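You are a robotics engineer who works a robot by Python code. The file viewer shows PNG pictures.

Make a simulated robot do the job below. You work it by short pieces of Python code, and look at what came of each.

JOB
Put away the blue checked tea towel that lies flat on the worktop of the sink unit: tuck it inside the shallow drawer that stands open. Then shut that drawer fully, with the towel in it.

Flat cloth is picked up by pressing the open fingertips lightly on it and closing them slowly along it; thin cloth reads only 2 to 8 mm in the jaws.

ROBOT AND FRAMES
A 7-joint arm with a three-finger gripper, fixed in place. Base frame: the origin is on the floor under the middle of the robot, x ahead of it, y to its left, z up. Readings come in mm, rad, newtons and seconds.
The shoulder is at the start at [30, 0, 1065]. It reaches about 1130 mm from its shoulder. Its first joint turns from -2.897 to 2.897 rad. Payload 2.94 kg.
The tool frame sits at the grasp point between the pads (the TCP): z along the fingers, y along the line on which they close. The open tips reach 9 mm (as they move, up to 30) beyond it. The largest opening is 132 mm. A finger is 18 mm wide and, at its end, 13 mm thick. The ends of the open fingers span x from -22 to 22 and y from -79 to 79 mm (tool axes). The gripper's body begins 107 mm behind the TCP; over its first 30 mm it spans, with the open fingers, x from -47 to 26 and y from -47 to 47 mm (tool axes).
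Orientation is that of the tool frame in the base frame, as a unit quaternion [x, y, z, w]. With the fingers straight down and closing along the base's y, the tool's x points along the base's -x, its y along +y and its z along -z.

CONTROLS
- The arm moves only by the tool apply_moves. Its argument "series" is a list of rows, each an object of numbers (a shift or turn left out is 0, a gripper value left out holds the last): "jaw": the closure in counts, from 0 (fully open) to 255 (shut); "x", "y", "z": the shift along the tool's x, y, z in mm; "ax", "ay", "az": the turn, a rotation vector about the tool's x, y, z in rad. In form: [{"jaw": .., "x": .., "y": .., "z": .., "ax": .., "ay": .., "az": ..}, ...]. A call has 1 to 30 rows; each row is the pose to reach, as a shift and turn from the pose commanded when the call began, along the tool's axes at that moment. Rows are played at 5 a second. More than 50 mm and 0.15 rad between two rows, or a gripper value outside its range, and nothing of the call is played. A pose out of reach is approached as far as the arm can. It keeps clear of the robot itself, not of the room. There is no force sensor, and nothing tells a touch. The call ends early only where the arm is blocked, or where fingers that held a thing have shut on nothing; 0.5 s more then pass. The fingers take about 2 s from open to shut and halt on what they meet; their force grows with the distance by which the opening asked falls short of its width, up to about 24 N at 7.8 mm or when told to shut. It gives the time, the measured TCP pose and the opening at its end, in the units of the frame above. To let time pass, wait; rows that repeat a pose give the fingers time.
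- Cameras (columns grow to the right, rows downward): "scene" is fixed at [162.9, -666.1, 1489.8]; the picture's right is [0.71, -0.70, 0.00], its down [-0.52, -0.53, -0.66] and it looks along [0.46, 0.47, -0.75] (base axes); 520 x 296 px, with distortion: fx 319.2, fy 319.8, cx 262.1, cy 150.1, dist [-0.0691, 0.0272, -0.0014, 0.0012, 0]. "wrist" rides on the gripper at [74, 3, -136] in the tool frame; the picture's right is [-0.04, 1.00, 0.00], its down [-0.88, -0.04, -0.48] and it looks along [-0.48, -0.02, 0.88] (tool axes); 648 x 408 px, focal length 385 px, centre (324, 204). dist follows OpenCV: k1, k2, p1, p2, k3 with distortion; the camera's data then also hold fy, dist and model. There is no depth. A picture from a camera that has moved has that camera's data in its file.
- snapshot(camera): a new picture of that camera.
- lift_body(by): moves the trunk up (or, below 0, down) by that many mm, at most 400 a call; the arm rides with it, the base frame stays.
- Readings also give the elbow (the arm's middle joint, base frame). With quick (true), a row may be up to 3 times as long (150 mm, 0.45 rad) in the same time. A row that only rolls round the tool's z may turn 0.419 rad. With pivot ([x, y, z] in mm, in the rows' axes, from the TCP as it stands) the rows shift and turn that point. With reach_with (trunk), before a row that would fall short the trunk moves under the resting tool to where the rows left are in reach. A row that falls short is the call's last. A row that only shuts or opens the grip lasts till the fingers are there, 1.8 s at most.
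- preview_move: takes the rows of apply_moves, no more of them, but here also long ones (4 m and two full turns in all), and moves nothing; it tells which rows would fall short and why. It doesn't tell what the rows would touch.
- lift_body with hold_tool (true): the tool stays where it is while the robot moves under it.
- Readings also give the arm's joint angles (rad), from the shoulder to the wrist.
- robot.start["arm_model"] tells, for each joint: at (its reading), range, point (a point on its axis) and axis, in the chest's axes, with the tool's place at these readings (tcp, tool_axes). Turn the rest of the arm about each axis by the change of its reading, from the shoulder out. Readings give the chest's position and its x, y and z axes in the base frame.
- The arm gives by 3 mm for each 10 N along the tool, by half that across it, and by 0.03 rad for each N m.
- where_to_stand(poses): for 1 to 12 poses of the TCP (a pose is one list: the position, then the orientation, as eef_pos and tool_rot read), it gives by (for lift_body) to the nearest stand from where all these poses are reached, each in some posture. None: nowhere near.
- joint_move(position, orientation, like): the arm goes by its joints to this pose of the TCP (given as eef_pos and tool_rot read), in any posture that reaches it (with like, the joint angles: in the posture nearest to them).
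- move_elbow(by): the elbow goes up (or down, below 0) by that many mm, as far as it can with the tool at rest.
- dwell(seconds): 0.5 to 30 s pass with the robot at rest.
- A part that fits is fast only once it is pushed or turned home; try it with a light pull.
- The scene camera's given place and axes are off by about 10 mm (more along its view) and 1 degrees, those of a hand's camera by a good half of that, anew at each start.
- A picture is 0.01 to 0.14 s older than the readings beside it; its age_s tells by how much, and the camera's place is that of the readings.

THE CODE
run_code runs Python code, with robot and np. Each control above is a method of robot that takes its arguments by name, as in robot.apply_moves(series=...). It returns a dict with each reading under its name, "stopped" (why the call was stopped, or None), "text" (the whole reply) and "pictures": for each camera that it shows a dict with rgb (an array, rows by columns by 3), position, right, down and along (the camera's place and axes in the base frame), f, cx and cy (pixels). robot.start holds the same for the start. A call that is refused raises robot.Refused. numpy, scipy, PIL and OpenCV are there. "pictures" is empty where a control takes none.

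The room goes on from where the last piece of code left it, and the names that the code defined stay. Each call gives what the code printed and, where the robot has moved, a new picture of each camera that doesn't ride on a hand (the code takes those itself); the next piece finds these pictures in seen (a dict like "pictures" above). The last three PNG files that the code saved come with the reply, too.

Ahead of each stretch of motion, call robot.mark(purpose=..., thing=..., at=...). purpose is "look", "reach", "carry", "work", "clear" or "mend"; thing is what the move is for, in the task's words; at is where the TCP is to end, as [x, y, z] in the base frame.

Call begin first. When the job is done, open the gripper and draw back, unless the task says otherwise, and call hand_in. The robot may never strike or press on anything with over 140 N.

Request:
begin()

```text
The code runs in /workdir/runs/start0.
t: 0.0
eef_pos: [674.7, 78.1, 939.6]
tool_rot: [0.0, 1.0, -0.001, -0.001]
finger_gap: 132.0
joint angles: [-0.119, 0.417, 0.34, 1.391, 0.0, 0.986, 0.119]
elbow: [303.6, 33.2, 1404.2]
trunk travel left (down, up): [-129.0, 411.0]
chest position: [5.8, 1.8, 1064.3]
chest axes: [[1.0, 0.0004, -0.0054], [-0.0004, 1.0, -0.0015], [0.0054, 0.0015, 1.0]]
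at 0 s; pictures: scene
```

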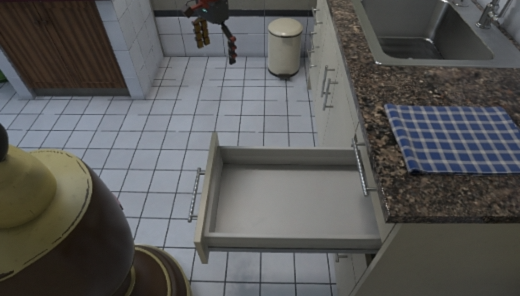

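```python
from PIL import Image
import cv2
print(robot.start.keys())
print(robot.start['text'])
print(robot.start['arm_model'])
s=robot.snapshot(camera='scene'); w=robot.snapshot(camera='wrist')
for r in (s,w):
    for k,p in r['pictures'].items():
        print(k,{a:b for a,b in p.items() if a!='rgb'})
S0=s['pictures']['scene'];W0=w['pictures']['wrist']
Image.fromarray(S0['rgb']).resize((1560,888),Image.LANCZOS).save('s.png')
Image.fromarray(W0['rgb']).resize((1296,816),Image.LANCZOS).save('w.png')
```

```text
dict_keys(['stopped', 'text', 't', 'eef_pos', 'tool_rot', 'finger_gap', 'joint angles', 'elbow', 'trunk travel left (down, up)', 'chest position', 'chest axes', 'pictures', 'arm_model'])
t: 0.0
eef_pos: [674.7, 78.1, 939.6]
tool_rot: [0.0, 1.0, -0.001, -0.001]
finger_gap: 132.0
joint angles: [-0.119, 0.417, 0.34, 1.391, 0.0, 0.986, 0.119]
elbow: [303.6, 33.2, 1404.2]
trunk travel left (down, up): [-129.0, 411.0]
chest position: [5.8, 1.8, 1064.3]
chest axes: [[1.0, 0.0004, -0.0054], [-0.0004, 1.0, -0.0015], [0.0054, 0.0015, 1.0]]
{'at': [-0.11921, 0.41801, 0.34121, 1.39138, 0.0, 0.98681, 0.11868], 'range': [[-2.86234, 2.86234], [-1.46608, 2.05949], [-0.45379, 1.65806], [0.03491, 2.56563], [-2.86234, 2.86234], [-2.00713, 2.00713], [-3.00197, 3.00197]], 'point': [[25.2, -1.3, -176.8], [24.3, -1.6, 1.2], [113.3, 8.9, 206.1], [295.3, 30.6, 340.7], [427.9, 46.5, 303.8], [661.9, 74.6, 151.3], [662.6, 74.7, 81.3]], 'axis': [[0.0054, 0.0015, -1.0], [-0.1189, 0.9929, 0.0009], [-0.1189, 0.9929, 0.0009], [-0.1189, 0.9929, 0.0009], [0.8336, 0.1003, -0.5432], [-0.1189, 0.9929, 0.0008], [0.0096, 0.002, -1.0]], 'slides': [False, False, False, False, False, False, False], 'tcp': [664.5, 75.1, -116.6], 'tool_axes': [[-1.0, -0.0004, -0.0096], [-0.0005, 1.0, 0.002], [0.0096, 0.002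, -1.0]]}
scene {'position': array([ 162.9, -666.1, 1489.8]), 'right': array([ 0.7147, -0.6994,  0.    ]), 'down': array([-0.5235, -0.5349, -0.6632]), 'along': array([ 0.4638,  0.474 , -0.7485]), 'f': 319.2, 'cx': 262.1, 'cy': 150.1, 'fy': 319.8, 'dist': array([-0.0691,  0.0272, -0.0014,  0.0012,  0.    ]), 'model': 'radial', 'age_s': 0.087}
wrist {'position': array([ 602.3,   80.8, 1075.2]), 'right': array([ 0.0428,  0.9991, -0.0011]), 'down': array([ 0.8798, -0.0372,  0.4739]), 'along': array([ 0.4734, -0.0213, -0.8806]), 'f': 384.6, 'cx': 324.0, 'cy': 204.0, 'age_s': 0.029}
at 0 s; pictures: s.png, w.png
```

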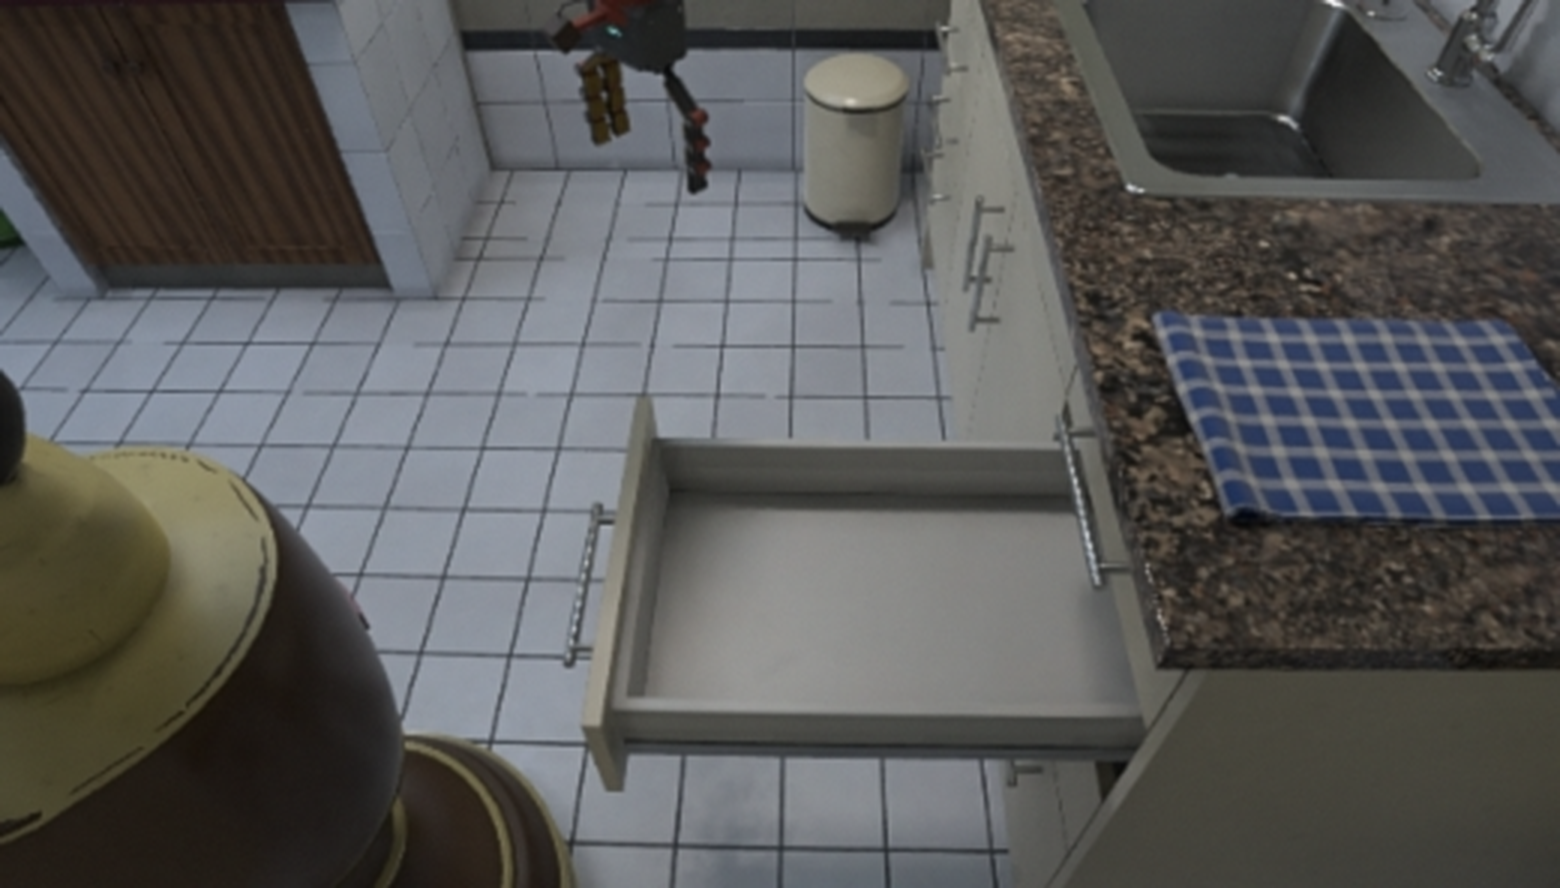

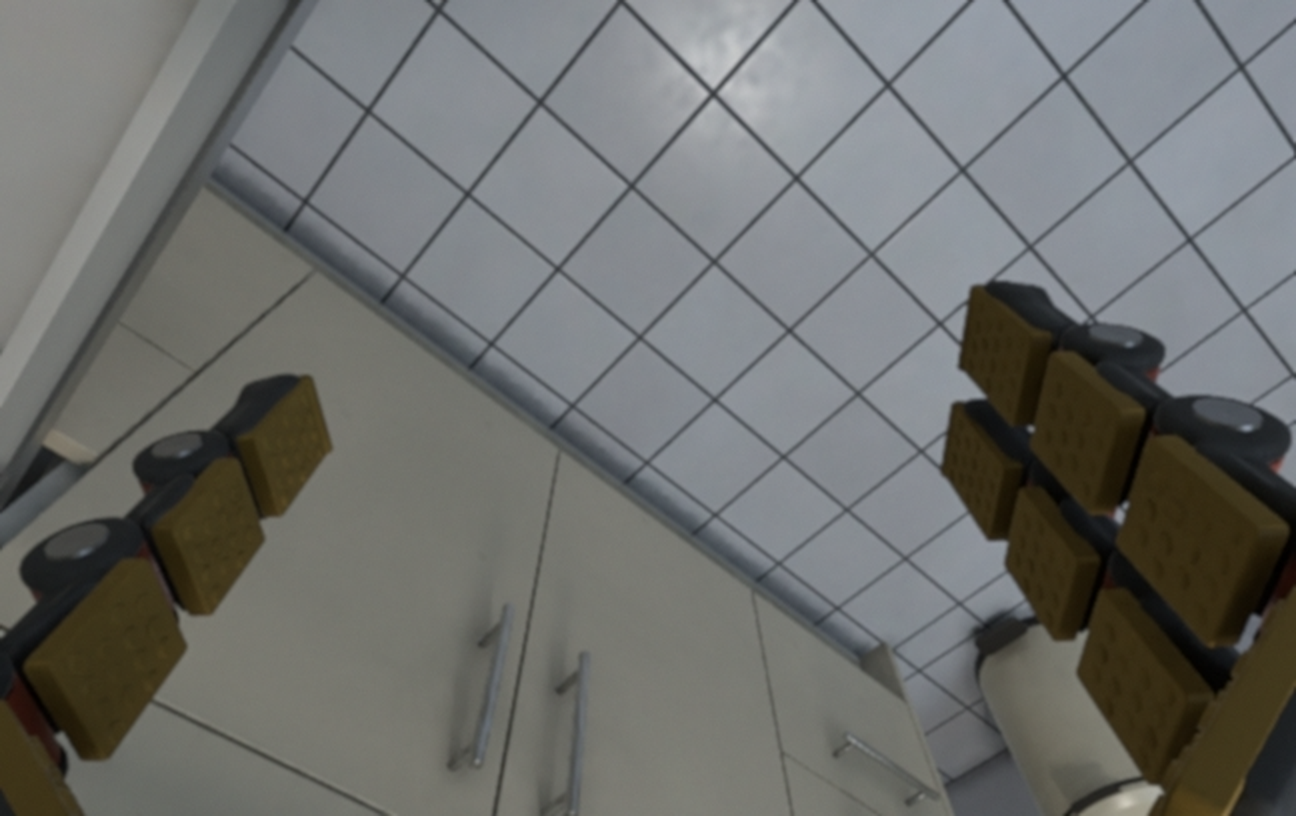

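```python
from scipy.spatial.transform import Rotation as R
def ray(p,px,py):
    K=np.array([[p['f'],0,p['cx']],[0,p.get('fy',p['f']),p['cy']],[0,0,1.]])
    d=p.get('dist',None)
    n=cv2.undistortPoints(np.array([[[px,py]]],float),K,None if d is None else np.array(d))[0,0]
    v=n[0]*np.array(p['right'])+n[1]*np.array(p['down'])+np.array(p['along'])
    return np.array(p['position'],float),v/np.linalg.norm(v)
def onz(p,px,py,z):
    o,v=ray(p,px,py); return o+v*(z-o[2])/v[2]
def proj(p,P):
    P=np.array(P,float)-p['position']
    c=np.array([P@p['right'],P@p['down'],P@p['along']])
    K=np.array([[p['f'],0,p['cx']],[0,p.get('fy',p['f']),p['cy']],[0,0,1.]])
    return cv2.projectPoints(c.reshape(1,1,3),np.zeros(3),np.zeros(3),K,np.array(p.get('dist',np.zeros(5))))[0].ravel()
def tri(*obs):
    A=np.zeros((3,3));b=np.zeros(3);rs=[]
    for p,x,y in obs:
        o,v=ray(p,x,y);M=np.eye(3)-np.outer(v,v);A+=M;b+=M@o;rs.append((o,M))
    P=np.linalg.solve(A,b)
    return P,[round(float(np.linalg.norm(M@(P-o))),1) for o,M in rs]
def crop(p,x0,y0,x1,y1,k,name):
    Image.fromarray(p['rgb'][y0:y1,x0:x1]).resize(((x1-x0)*k,(y1-y0)*k),Image.BICUBIC).save(name)
np.set_printoptions(precision=1,suppress=True)
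s3=lambda x,y:((x+.5)/3-.5,(y+.5)/3-.5)
w2=lambda x,y:((x+.5)/2-.5,(y+.5)/2-.5)
U=np.array([.7147,-.6994,0]);V=np.array([.6994,.7147,0])
uv=lambda P:np.array([P@U,P@V,P[2]])
# floor lines
for a,b in [((410,653),(560,655)),((570,843),(1005,851)),((130,392),(940,397)),((795,200),(790,430)),((785,760),(780,880))]:
    A=onz(S0,*s3(*a),0);B=onz(S0,*s3(*b),0);print(uv(A),uv(B),np.degrees(np.arctan2(*(B-A)[[1,0]])))
for a,b in [((622,3),(950,325)),((797,3),(386,300)),((440,10),(905,555))]:
    A=onz(W0,*w2(*a),0);B=onz(W0,*w2(*b),0);print(uv(A),uv(B),np.degrees(np.arctan2(*(B-A)[[1,0]])))
for a,b in [((972,330),(509,605)),((988,236),(478,768)),((966,290),(585,653))]:
    P,e=tri((S0,*s3(*a)),(W0,*w2(*b)));print(P,uv(P),e)
for z in (820,850,880,910):
    print(z,[uv(onz(S0,*s3(*a),z)) for a in [(1165,652),(985,0),(1155,314),(1230,518),(1508,322),(1559,520)]])
crop(S0,330,80,520,240,7,'a.png');crop(S0,170,110,400,290,6,'b.png')
```

```text
[-87.4 480.1   0. ] [181.7 479.1   0. ] -44.59361300748744
[246.3 150.6   0. ] [915.9 139.1   0. ] -45.36947511947744
[-909.9 1135.1    0. ] [ 916.8 1116.4    0. ] -44.96791735054985
[ 603. 1869.    0.] [ 587.9 1018.     0. ] -135.39040491974126
[578.3 287.6   0. ] [570.9  97.3   0. ] -136.60606606112884
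[403.5 459.9   0. ] [ 397.3 1105.8    0. ] 46.16925426972718
[258.9 620.8   0. ] [929.  455.1   0. ] -58.273625254345454
[560.3 296.8   0. ] [ 720.9 1398.3    0. ] 37.32573823317852
[1121.6  -77.   520.8] [855.5 729.4 520.8] [11.3, 11.3]
[1128.5  -73.7  689.3] [858.1 736.6 689.3] [8.3, 8.3]
[1193.    -9.5  517. ] [859.3 827.6 517. ] [12.2, 12.2]
820 [array([883. ,  17.8, 820. ]), array([ 906.6, 1219.5,  820. ]), array([979.9, 429.1, 820. ]), array([976.5, 151.7, 820. ]), array([1372.6,  419.4,  820. ]), array([1280.9,  147.1,  820. ])]
850 [array([869.5,   0.8, 850. ]), array([ 892.1, 1148.7,  850. ]), array([962. , 393.6, 850. ]), array([958.8, 128.7, 850. ]), array([1337.2,  384.4,  850. ]), array([1249.6,  124.3,  850. ])]
880 [array([856. , -16.2, 880. ]), array([ 877.6, 1077.8,  880. ]), array([944.2, 358.2, 880. ]), array([941.2, 105.7, 880. ]), array([1301.8,  349.4,  880. ]), array([1218.3,  101.5,  880. ])]
910 [array([842.6, -33.3, 910. ]), array([ 863.1, 1007. ,  910. ]), array([926.4, 322.7, 910. ]), array([923.5,  82.6, 910. ]), array([1266.4,  314.4,  910. ]), array([1187. ,   78.7,  910. ])]
at 0 s; pictures: a.png, b.png
```

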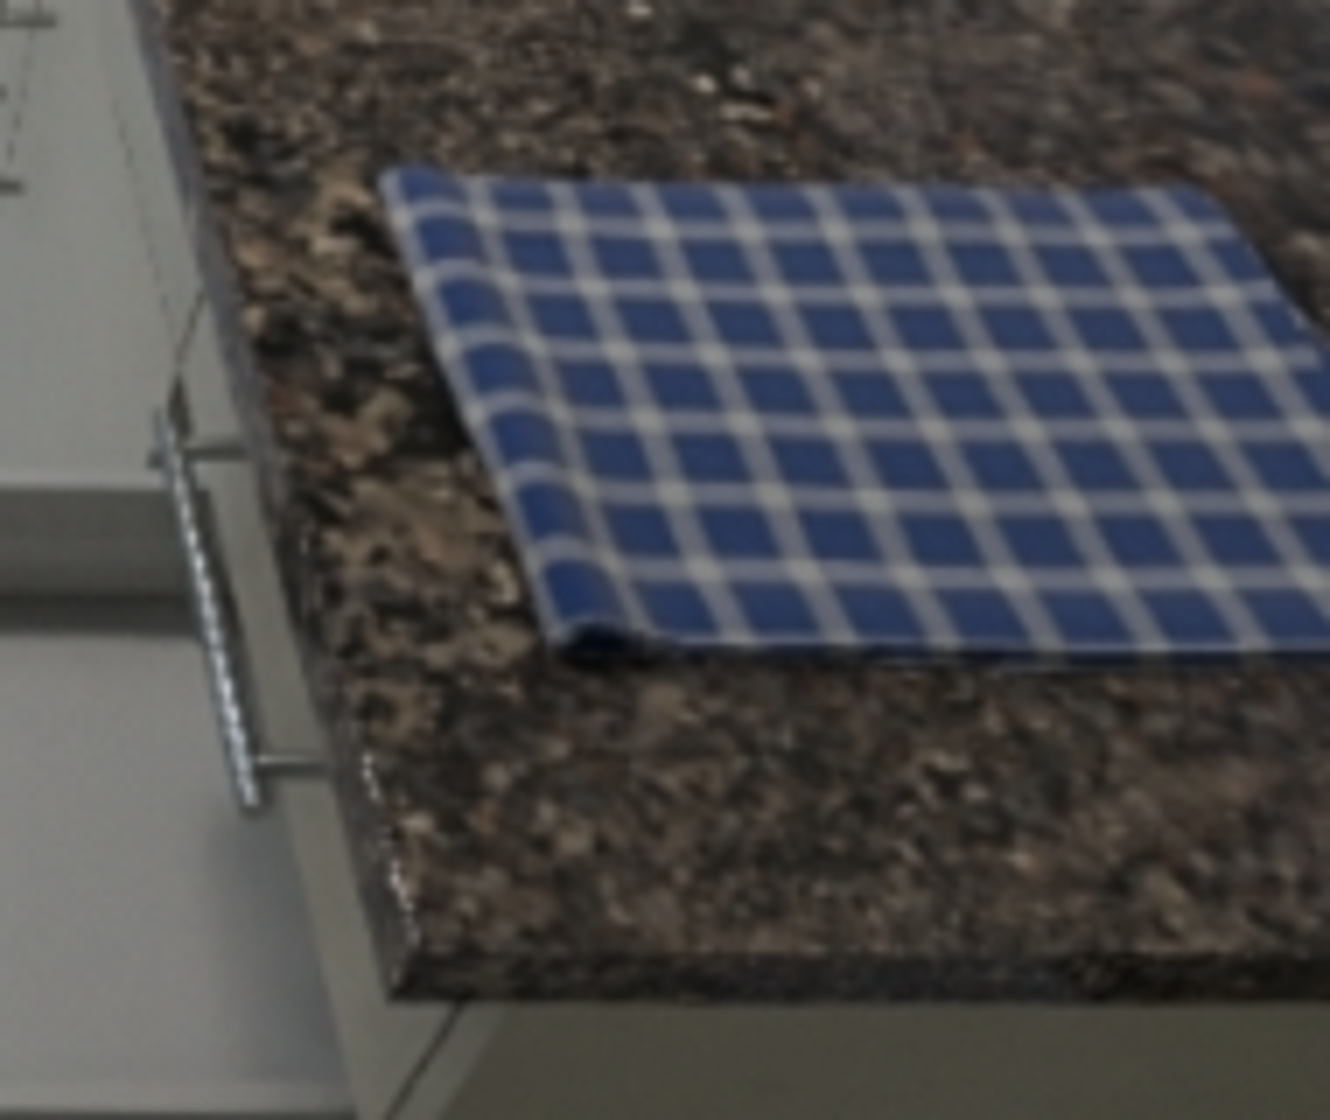

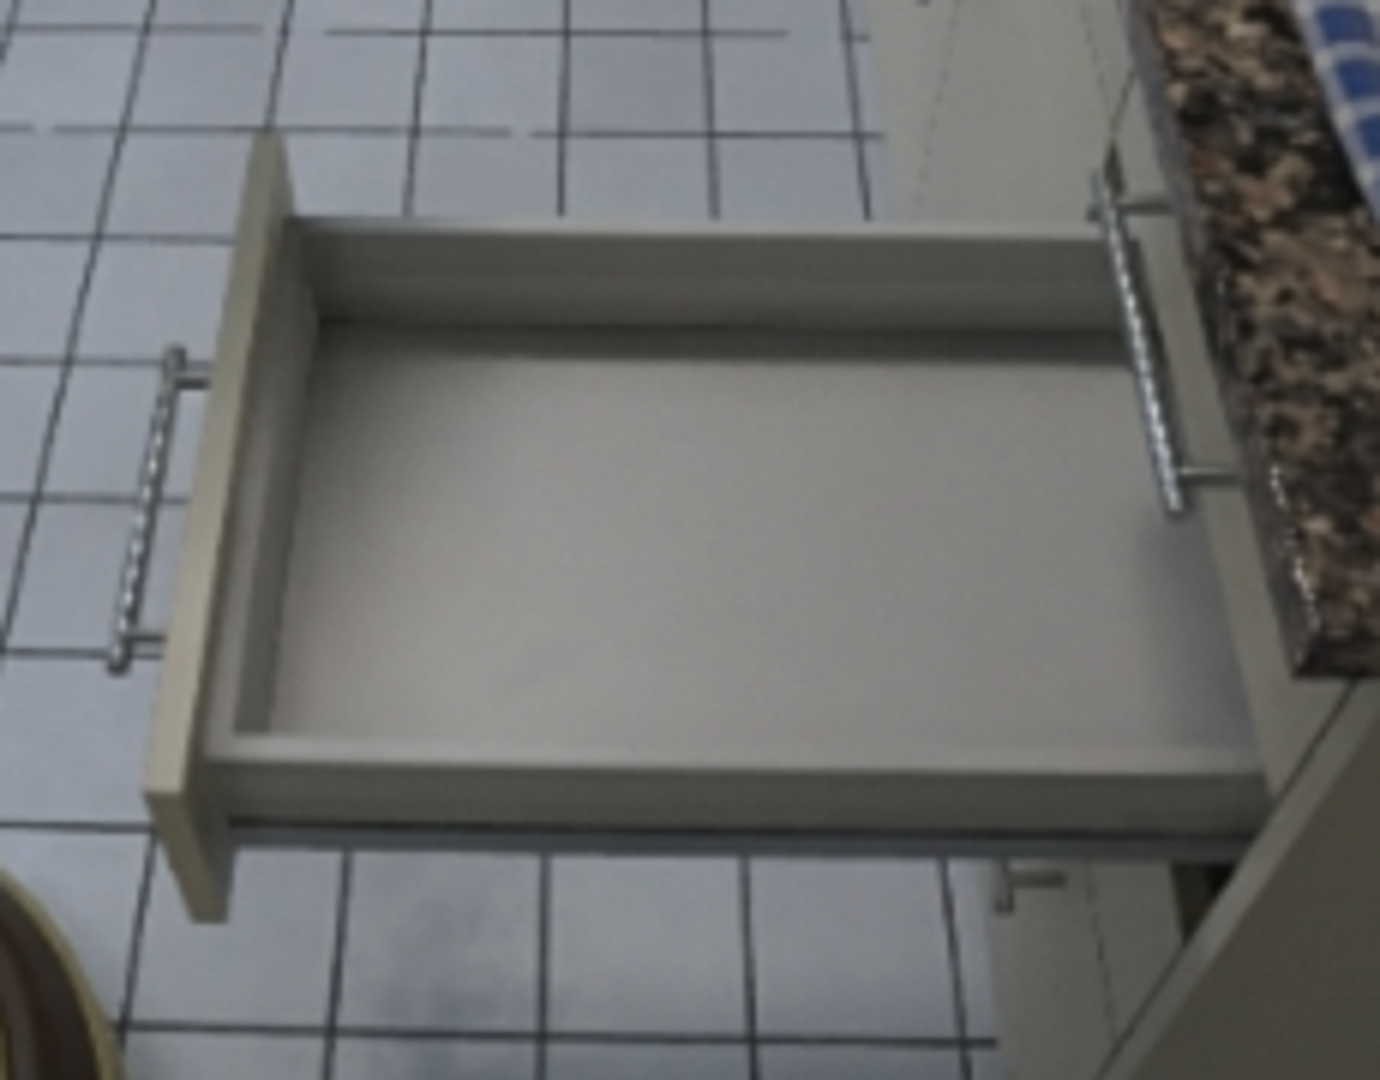

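```python
ang=np.radians(-44.7)
U=np.array([np.cos(ang),np.sin(ang),0]);V=np.array([-np.sin(ang),np.cos(ang),0]);Z=np.array([0,0,1.])
uv=lambda P:np.array([np.dot(P,U),np.dot(P,V),P[2]])
xyz=lambda u,v,z:u*U+v*V+z*Z
def ori(tilt,yaw=0,roll=0):
    t=np.radians(tilt); z=np.sin(t)*U-np.cos(t)*Z; y=V; x=np.cross(y,z)
    return R.from_rotvec(Z*np.radians(yaw))*R.from_rotvec(U*np.radians(roll))*R.from_matrix(np.c_[x,y,z])
cmd=[np.array(robot.start['eef_pos'],float),R.from_quat(robot.start['tool_rot'])]
def rows(poses):
    out=[]
    for p in poses:
        d=cmd[1].inv().apply(p[0]-cmd[0]); a=(cmd[1].inv()*p[1]).as_rotvec()
        r=dict(x=float(d[0]),y=float(d[1]),z=float(d[2]),ax=float(a[0]),ay=float(a[1]),az=float(a[2]))
        if len(p)>2 and p[2] is not None: r['jaw']=float(p[2])
        out.append(r)
    return out
def go(poses,**k):
    r=robot.apply_moves(series=rows(poses),**k)
    cmd[0],cmd[1]=np.array(poses[-1][0]),poses[-1][1]
    print(r['text']);print('stopped',r['stopped'],'uv',uv(np.array(r['eef_pos'])),'cmd',uv(cmd[0]),'rot err deg',np.degrees((cmd[1].inv()*R.from_quat(r['tool_rot'])).as_rotvec()))
    return r
print(uv(cmd[0]))
for t in (18,22,26,30):
  for u in (965,990):
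    ps=[(xyz(u-20,235,970),ori(t)),(xyz(u,235,895),ori(t))]
    print(t,u,robot.preview_move(series=rows(ps))['text'])
    print('   ',robot.where_to_stand(poses=[list(map(float,list(p[0])+list(p[1].as_quat()))) for p in ps])['text'])
```

```text
[424.6 530.1 939.6]
18 965 would fall short: row 1, 2 (row 1: the arm is stretched; short by 24.0 mm and 0.035 rad; no clear posture reaches the last pose from here; it does with the tool turned by [-0.017, -0.506, 0.105] rad about the base axes; with reach_with the robot looks for a place from which the rows are in reach)
    by: None
18 990 would fall short: row 1, 2 (row 1: the arm is stretched; short by 64.0 mm and 0.087 rad; no clear posture reaches the last pose from here; it does with the tool turned by [-0.367, -0.367, 0.0] rad about the base axes; with reach_with the robot looks for a place from which the rows are in reach)
    by: None
22 965 would fall short: row 2 (row 2: the arm is stretched; short by 29.0 mm and 0.0 rad; no clear posture reaches the last pose from here; it does with the tool turned by [-0.017, -0.506, 0.14] rad about the base axes; with reach_with the robot looks for a place from which the rows are in reach)
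    by: None
22 990 would fall short: row 1, 2 (row 1: the arm is stretched; short by 35.0 mm and 0.052 rad; no clear posture reaches the last pose from here; it does with the tool turned by [-0.017, -0.506, 0.14] rad about the base axes; with reach_with the robot looks for a place from which the rows are in reach)
    by: None
26 965 every row is in reach
    by: None
26 990 would fall short: row 1, 2 (row 1: the arm is stretched; short by 5.0 mm and 0.0 rad; no clear posture reaches the last pose from here; it does with the tool turned by [-0.017, -0.506, 0.157] rad about the base axes; with reach_with the robot looks for a place from which the rows are in reach)
    by: None
30 965 every row is in reach
    by: None
30 990 every row is in reach
    by: None
at 0 s; pictures: scene
```

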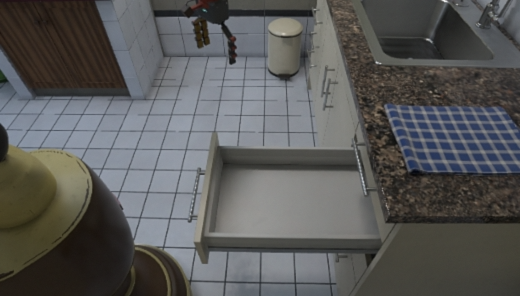

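```python
from scipy.spatial.transform import Slerp
def line(P,Q,n=None,jaw=None,jaw0=None,start=None,step=40,astep=.12):
    p0,q0=(cmd if start is None else start[:2])
    if n is None: n=int(max(1,np.ceil(np.linalg.norm(P-p0)/step),np.ceil((q0.inv()*Q).magnitude()/astep)))
    sl=Slerp([0,1],R.concatenate([q0,Q]))
    return [(p0+(P-p0)*i/n,sl(i/n),None if jaw is None else (jaw if jaw0 is None else jaw0+(jaw-jaw0)*i/n)) for i in range(1,n+1)]
def snap(tag=''):
    s=robot.snapshot(camera='scene')['pictures']['scene']; r=robot.snapshot(camera='wrist');w=r['pictures']['wrist']
    Image.fromarray(s['rgb']).resize((1560,888),Image.LANCZOS).save('s.png')
    Image.fromarray(w['rgb']).resize((1296,816),Image.LANCZOS).save('w.png')
    return s,w
robot.mark(purpose='reach',thing='blue checked tea towel',at=[float(a) for a in xyz(965,235,900)])
r1=go(line(xyz(640,390,985),ori(9,8)))
S1,W1=snap()
```

```text
t: 2.6
eef_pos: [730.1, -173.9, 985.5]
tool_rot: [0.314, 0.946, -0.025, 0.075]
finger_gap: 132.0
joint angles: [0.222, 0.469, 0.293, 1.258, -0.073, 0.972, 0.456]
elbow: [309.7, -62.8, 1397.7]
joints allow a turn about the tool's z of: [2.443, -3.316]
trunk travel left (down, up): [-129.0, 411.0]
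chest position: [6.4, 0.1, 1063.8]
chest axes: [[1.0, -0.0001, -0.0055], [0.0001, 1.0, 0.0002], [0.0055, -0.0002, 1.0]]
stopped None uv [641.3 389.9 985.5] cmd [640. 390. 985.] rot err deg [ 0.  -0.1  0. ]
at 3 s; pictures: scene, s.png, w.png
```

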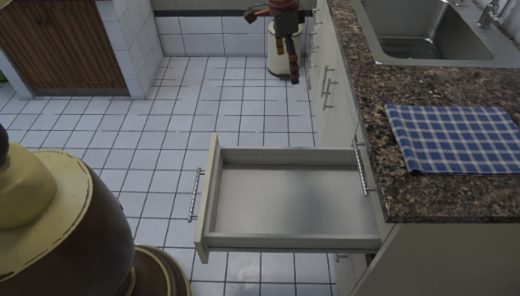

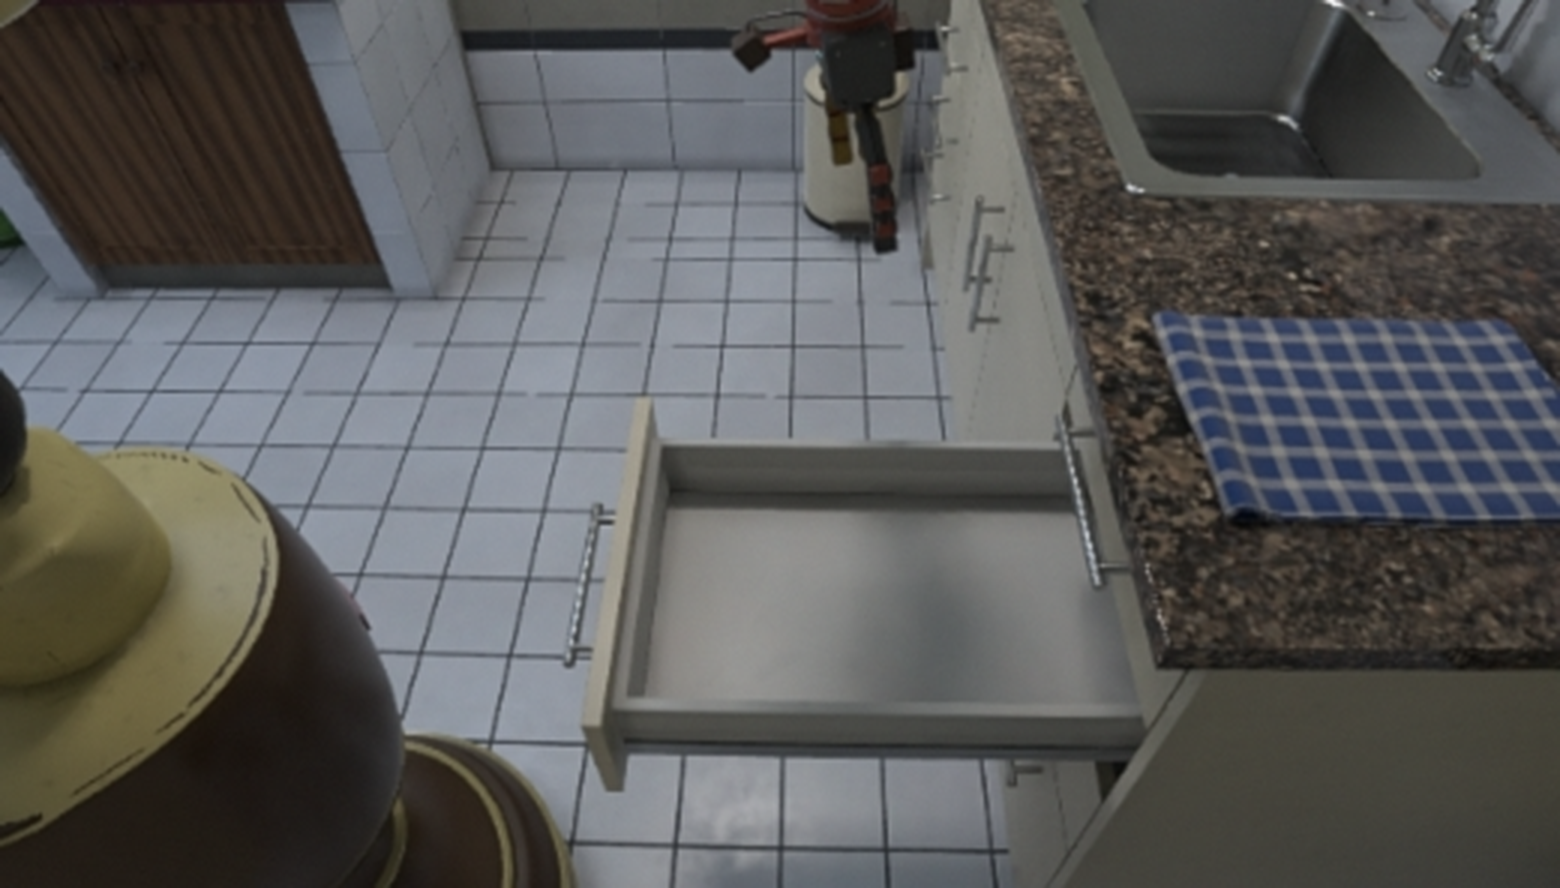

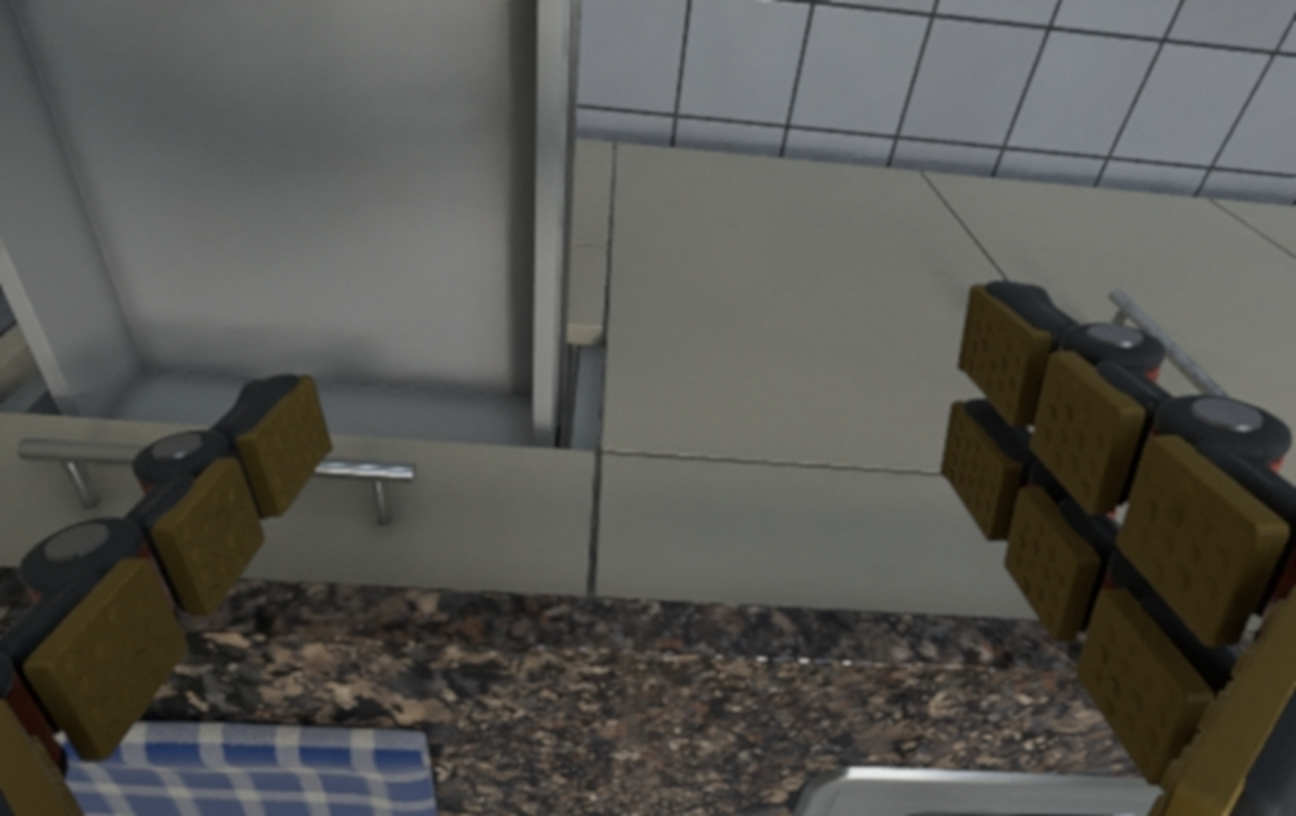

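```python
for n,a,b in [('handle far',(1059,417),(413,472)),('handle near',(1098,586),(21,449)),('towel corner',(1154,315),(425,735)),('sink corner',(1126,190),(835,772)),('door handle low',(972,330),(1114,294))]:
    P,e=tri((S0,*s3(*a)),(W1,*w2(*b)));print(n,uv(P),e)
for n,a,b in [('door handle low',(509,605),(1114,294)),('door gap low',(559,453),(921,171)),('gap low 2',(314,270),(615,143)),('gap3',(753,592),(1210,199)),('cross',(151,700),(599,451))]:
    P,e=tri((W0,*w2(*a)),(W1,*w2(*b)));print(n,uv(P),e)
crop(W1,0,170,200,408,5,'a.png');crop(W1,448,120,648,408,4,'b.png')
```

```text
handle far [841.2 286.4 805.5] [8.7, 8.7]
handle near [838.7  88.7 808.5] [7.3, 7.3]
towel corner [913.  311.2 913.3] [8.7, 8.7]
sink corner [940.4 523.3 907.5] [8.1, 8.1]
door handle low [909.  939.3 355.5] [2.2, 2.2]
door handle low [740.  681.9 668. ] [24.6, 24.6]
door gap low [850.7 751.6 196.1] [3.8, 3.8]
gap low 2 [853.6 378.1 189.3] [1.6, 1.6]
gap3 [ 855.6 1132.9  178.8] [1.5, 1.5]
cross [797.7 444.4 798.8] [63.4, 63.4]
at 3 s; pictures: a.png, b.png
```

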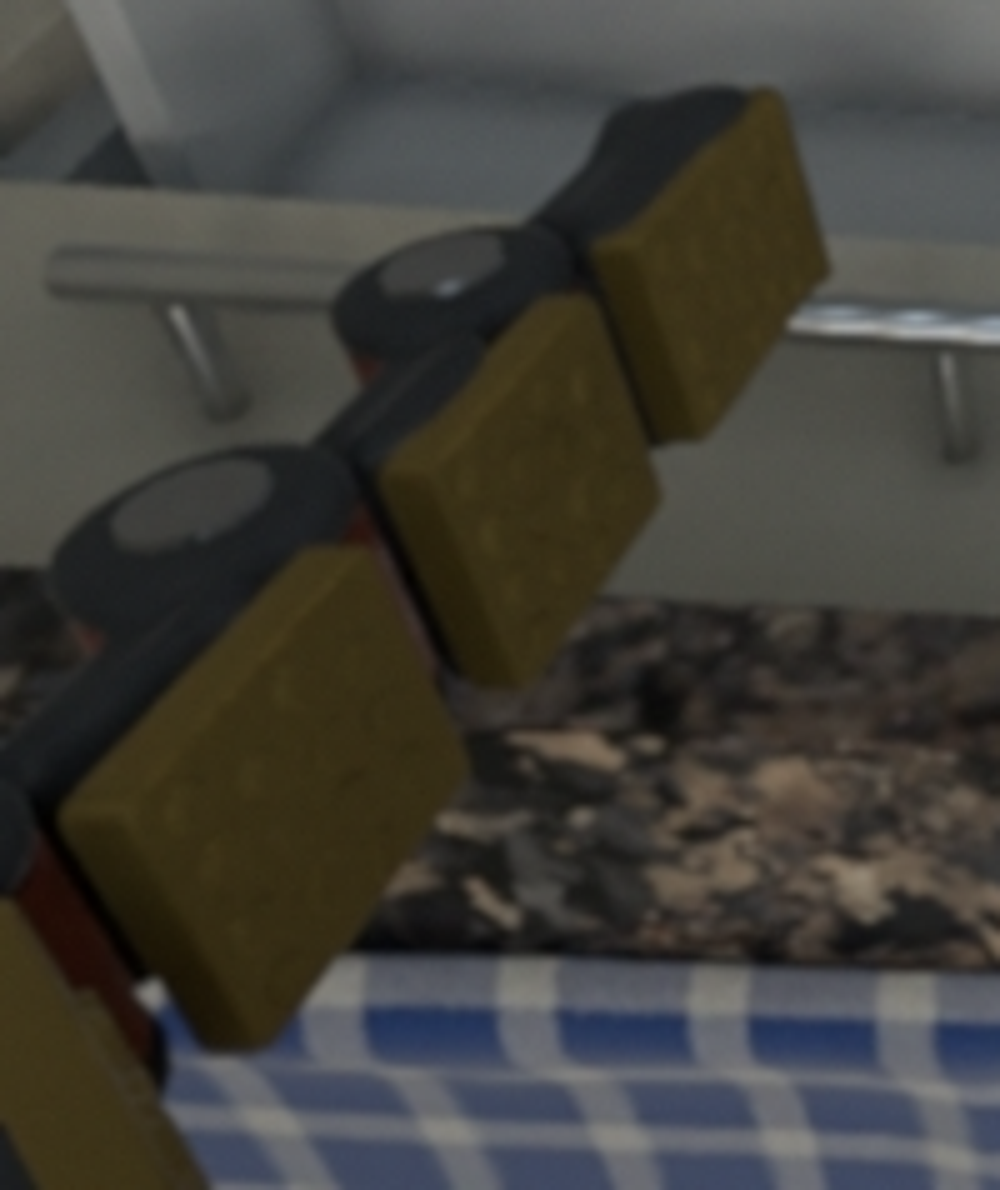

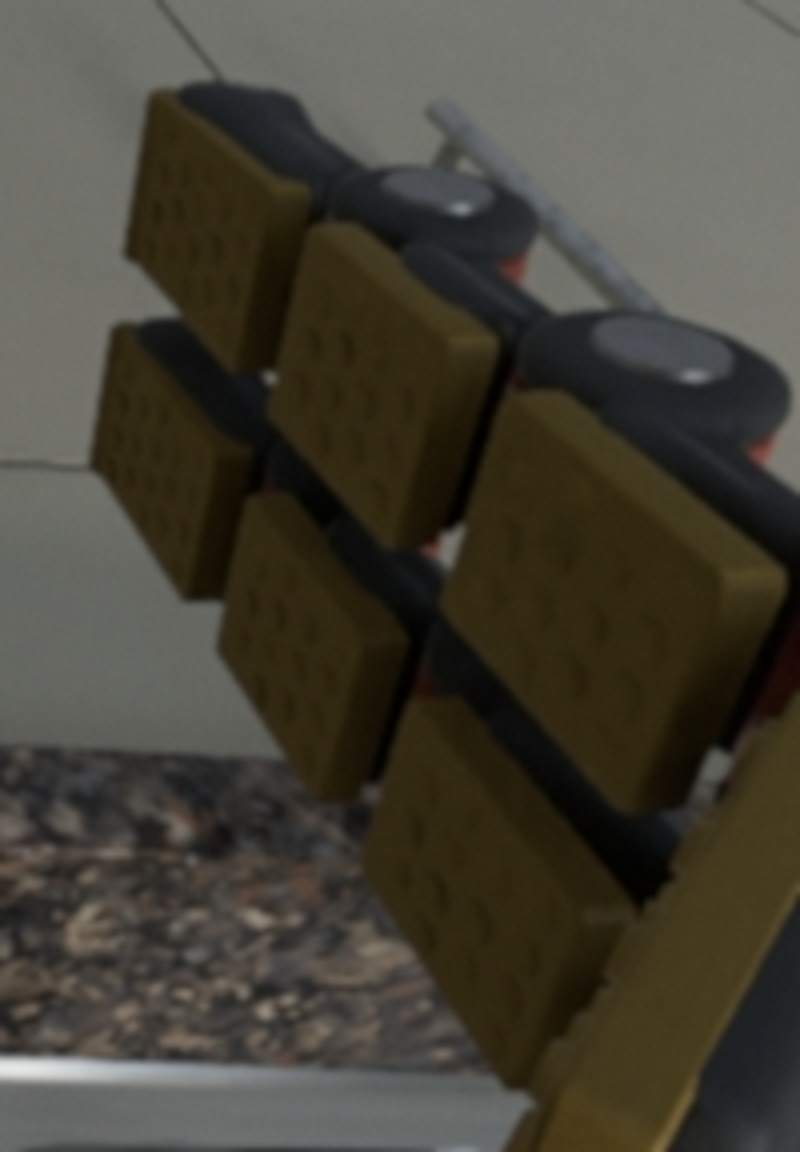

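```python
robot.mark(purpose='reach',thing='blue checked tea towel',at=[float(a) for a in xyz(945,200,930)])
r2=go(line(xyz(850,235,990),ori(21,0),jaw=60))
S2,W2=snap()
```

```text
t: 4.6
eef_pos: [768.3, -431.9, 990.7]
tool_rot: [0.375, 0.909, -0.069, 0.167]
finger_gap: 100.7
joint angles: [0.503, 0.716, 0.213, 0.958, -0.12, 0.902, 0.339]
elbow: [336.1, -170.5, 1335.4]
joints allow a turn about the tool's z of: [2.618, -3.316]
trunk travel left (down, up): [-129.0, 411.0]
chest position: [5.6, -2.1, 1064.1]
chest axes: [[1.0, 0.0, -0.0057], [0.0, 1.0, 0.0017], [0.0057, -0.0017, 1.0]]
stopped None uv [849.9 233.4 990.7] cmd [850. 235. 990.] rot err deg [0.1 0.2 0.1]
at 5 s; pictures: scene, s.png, w.png
```

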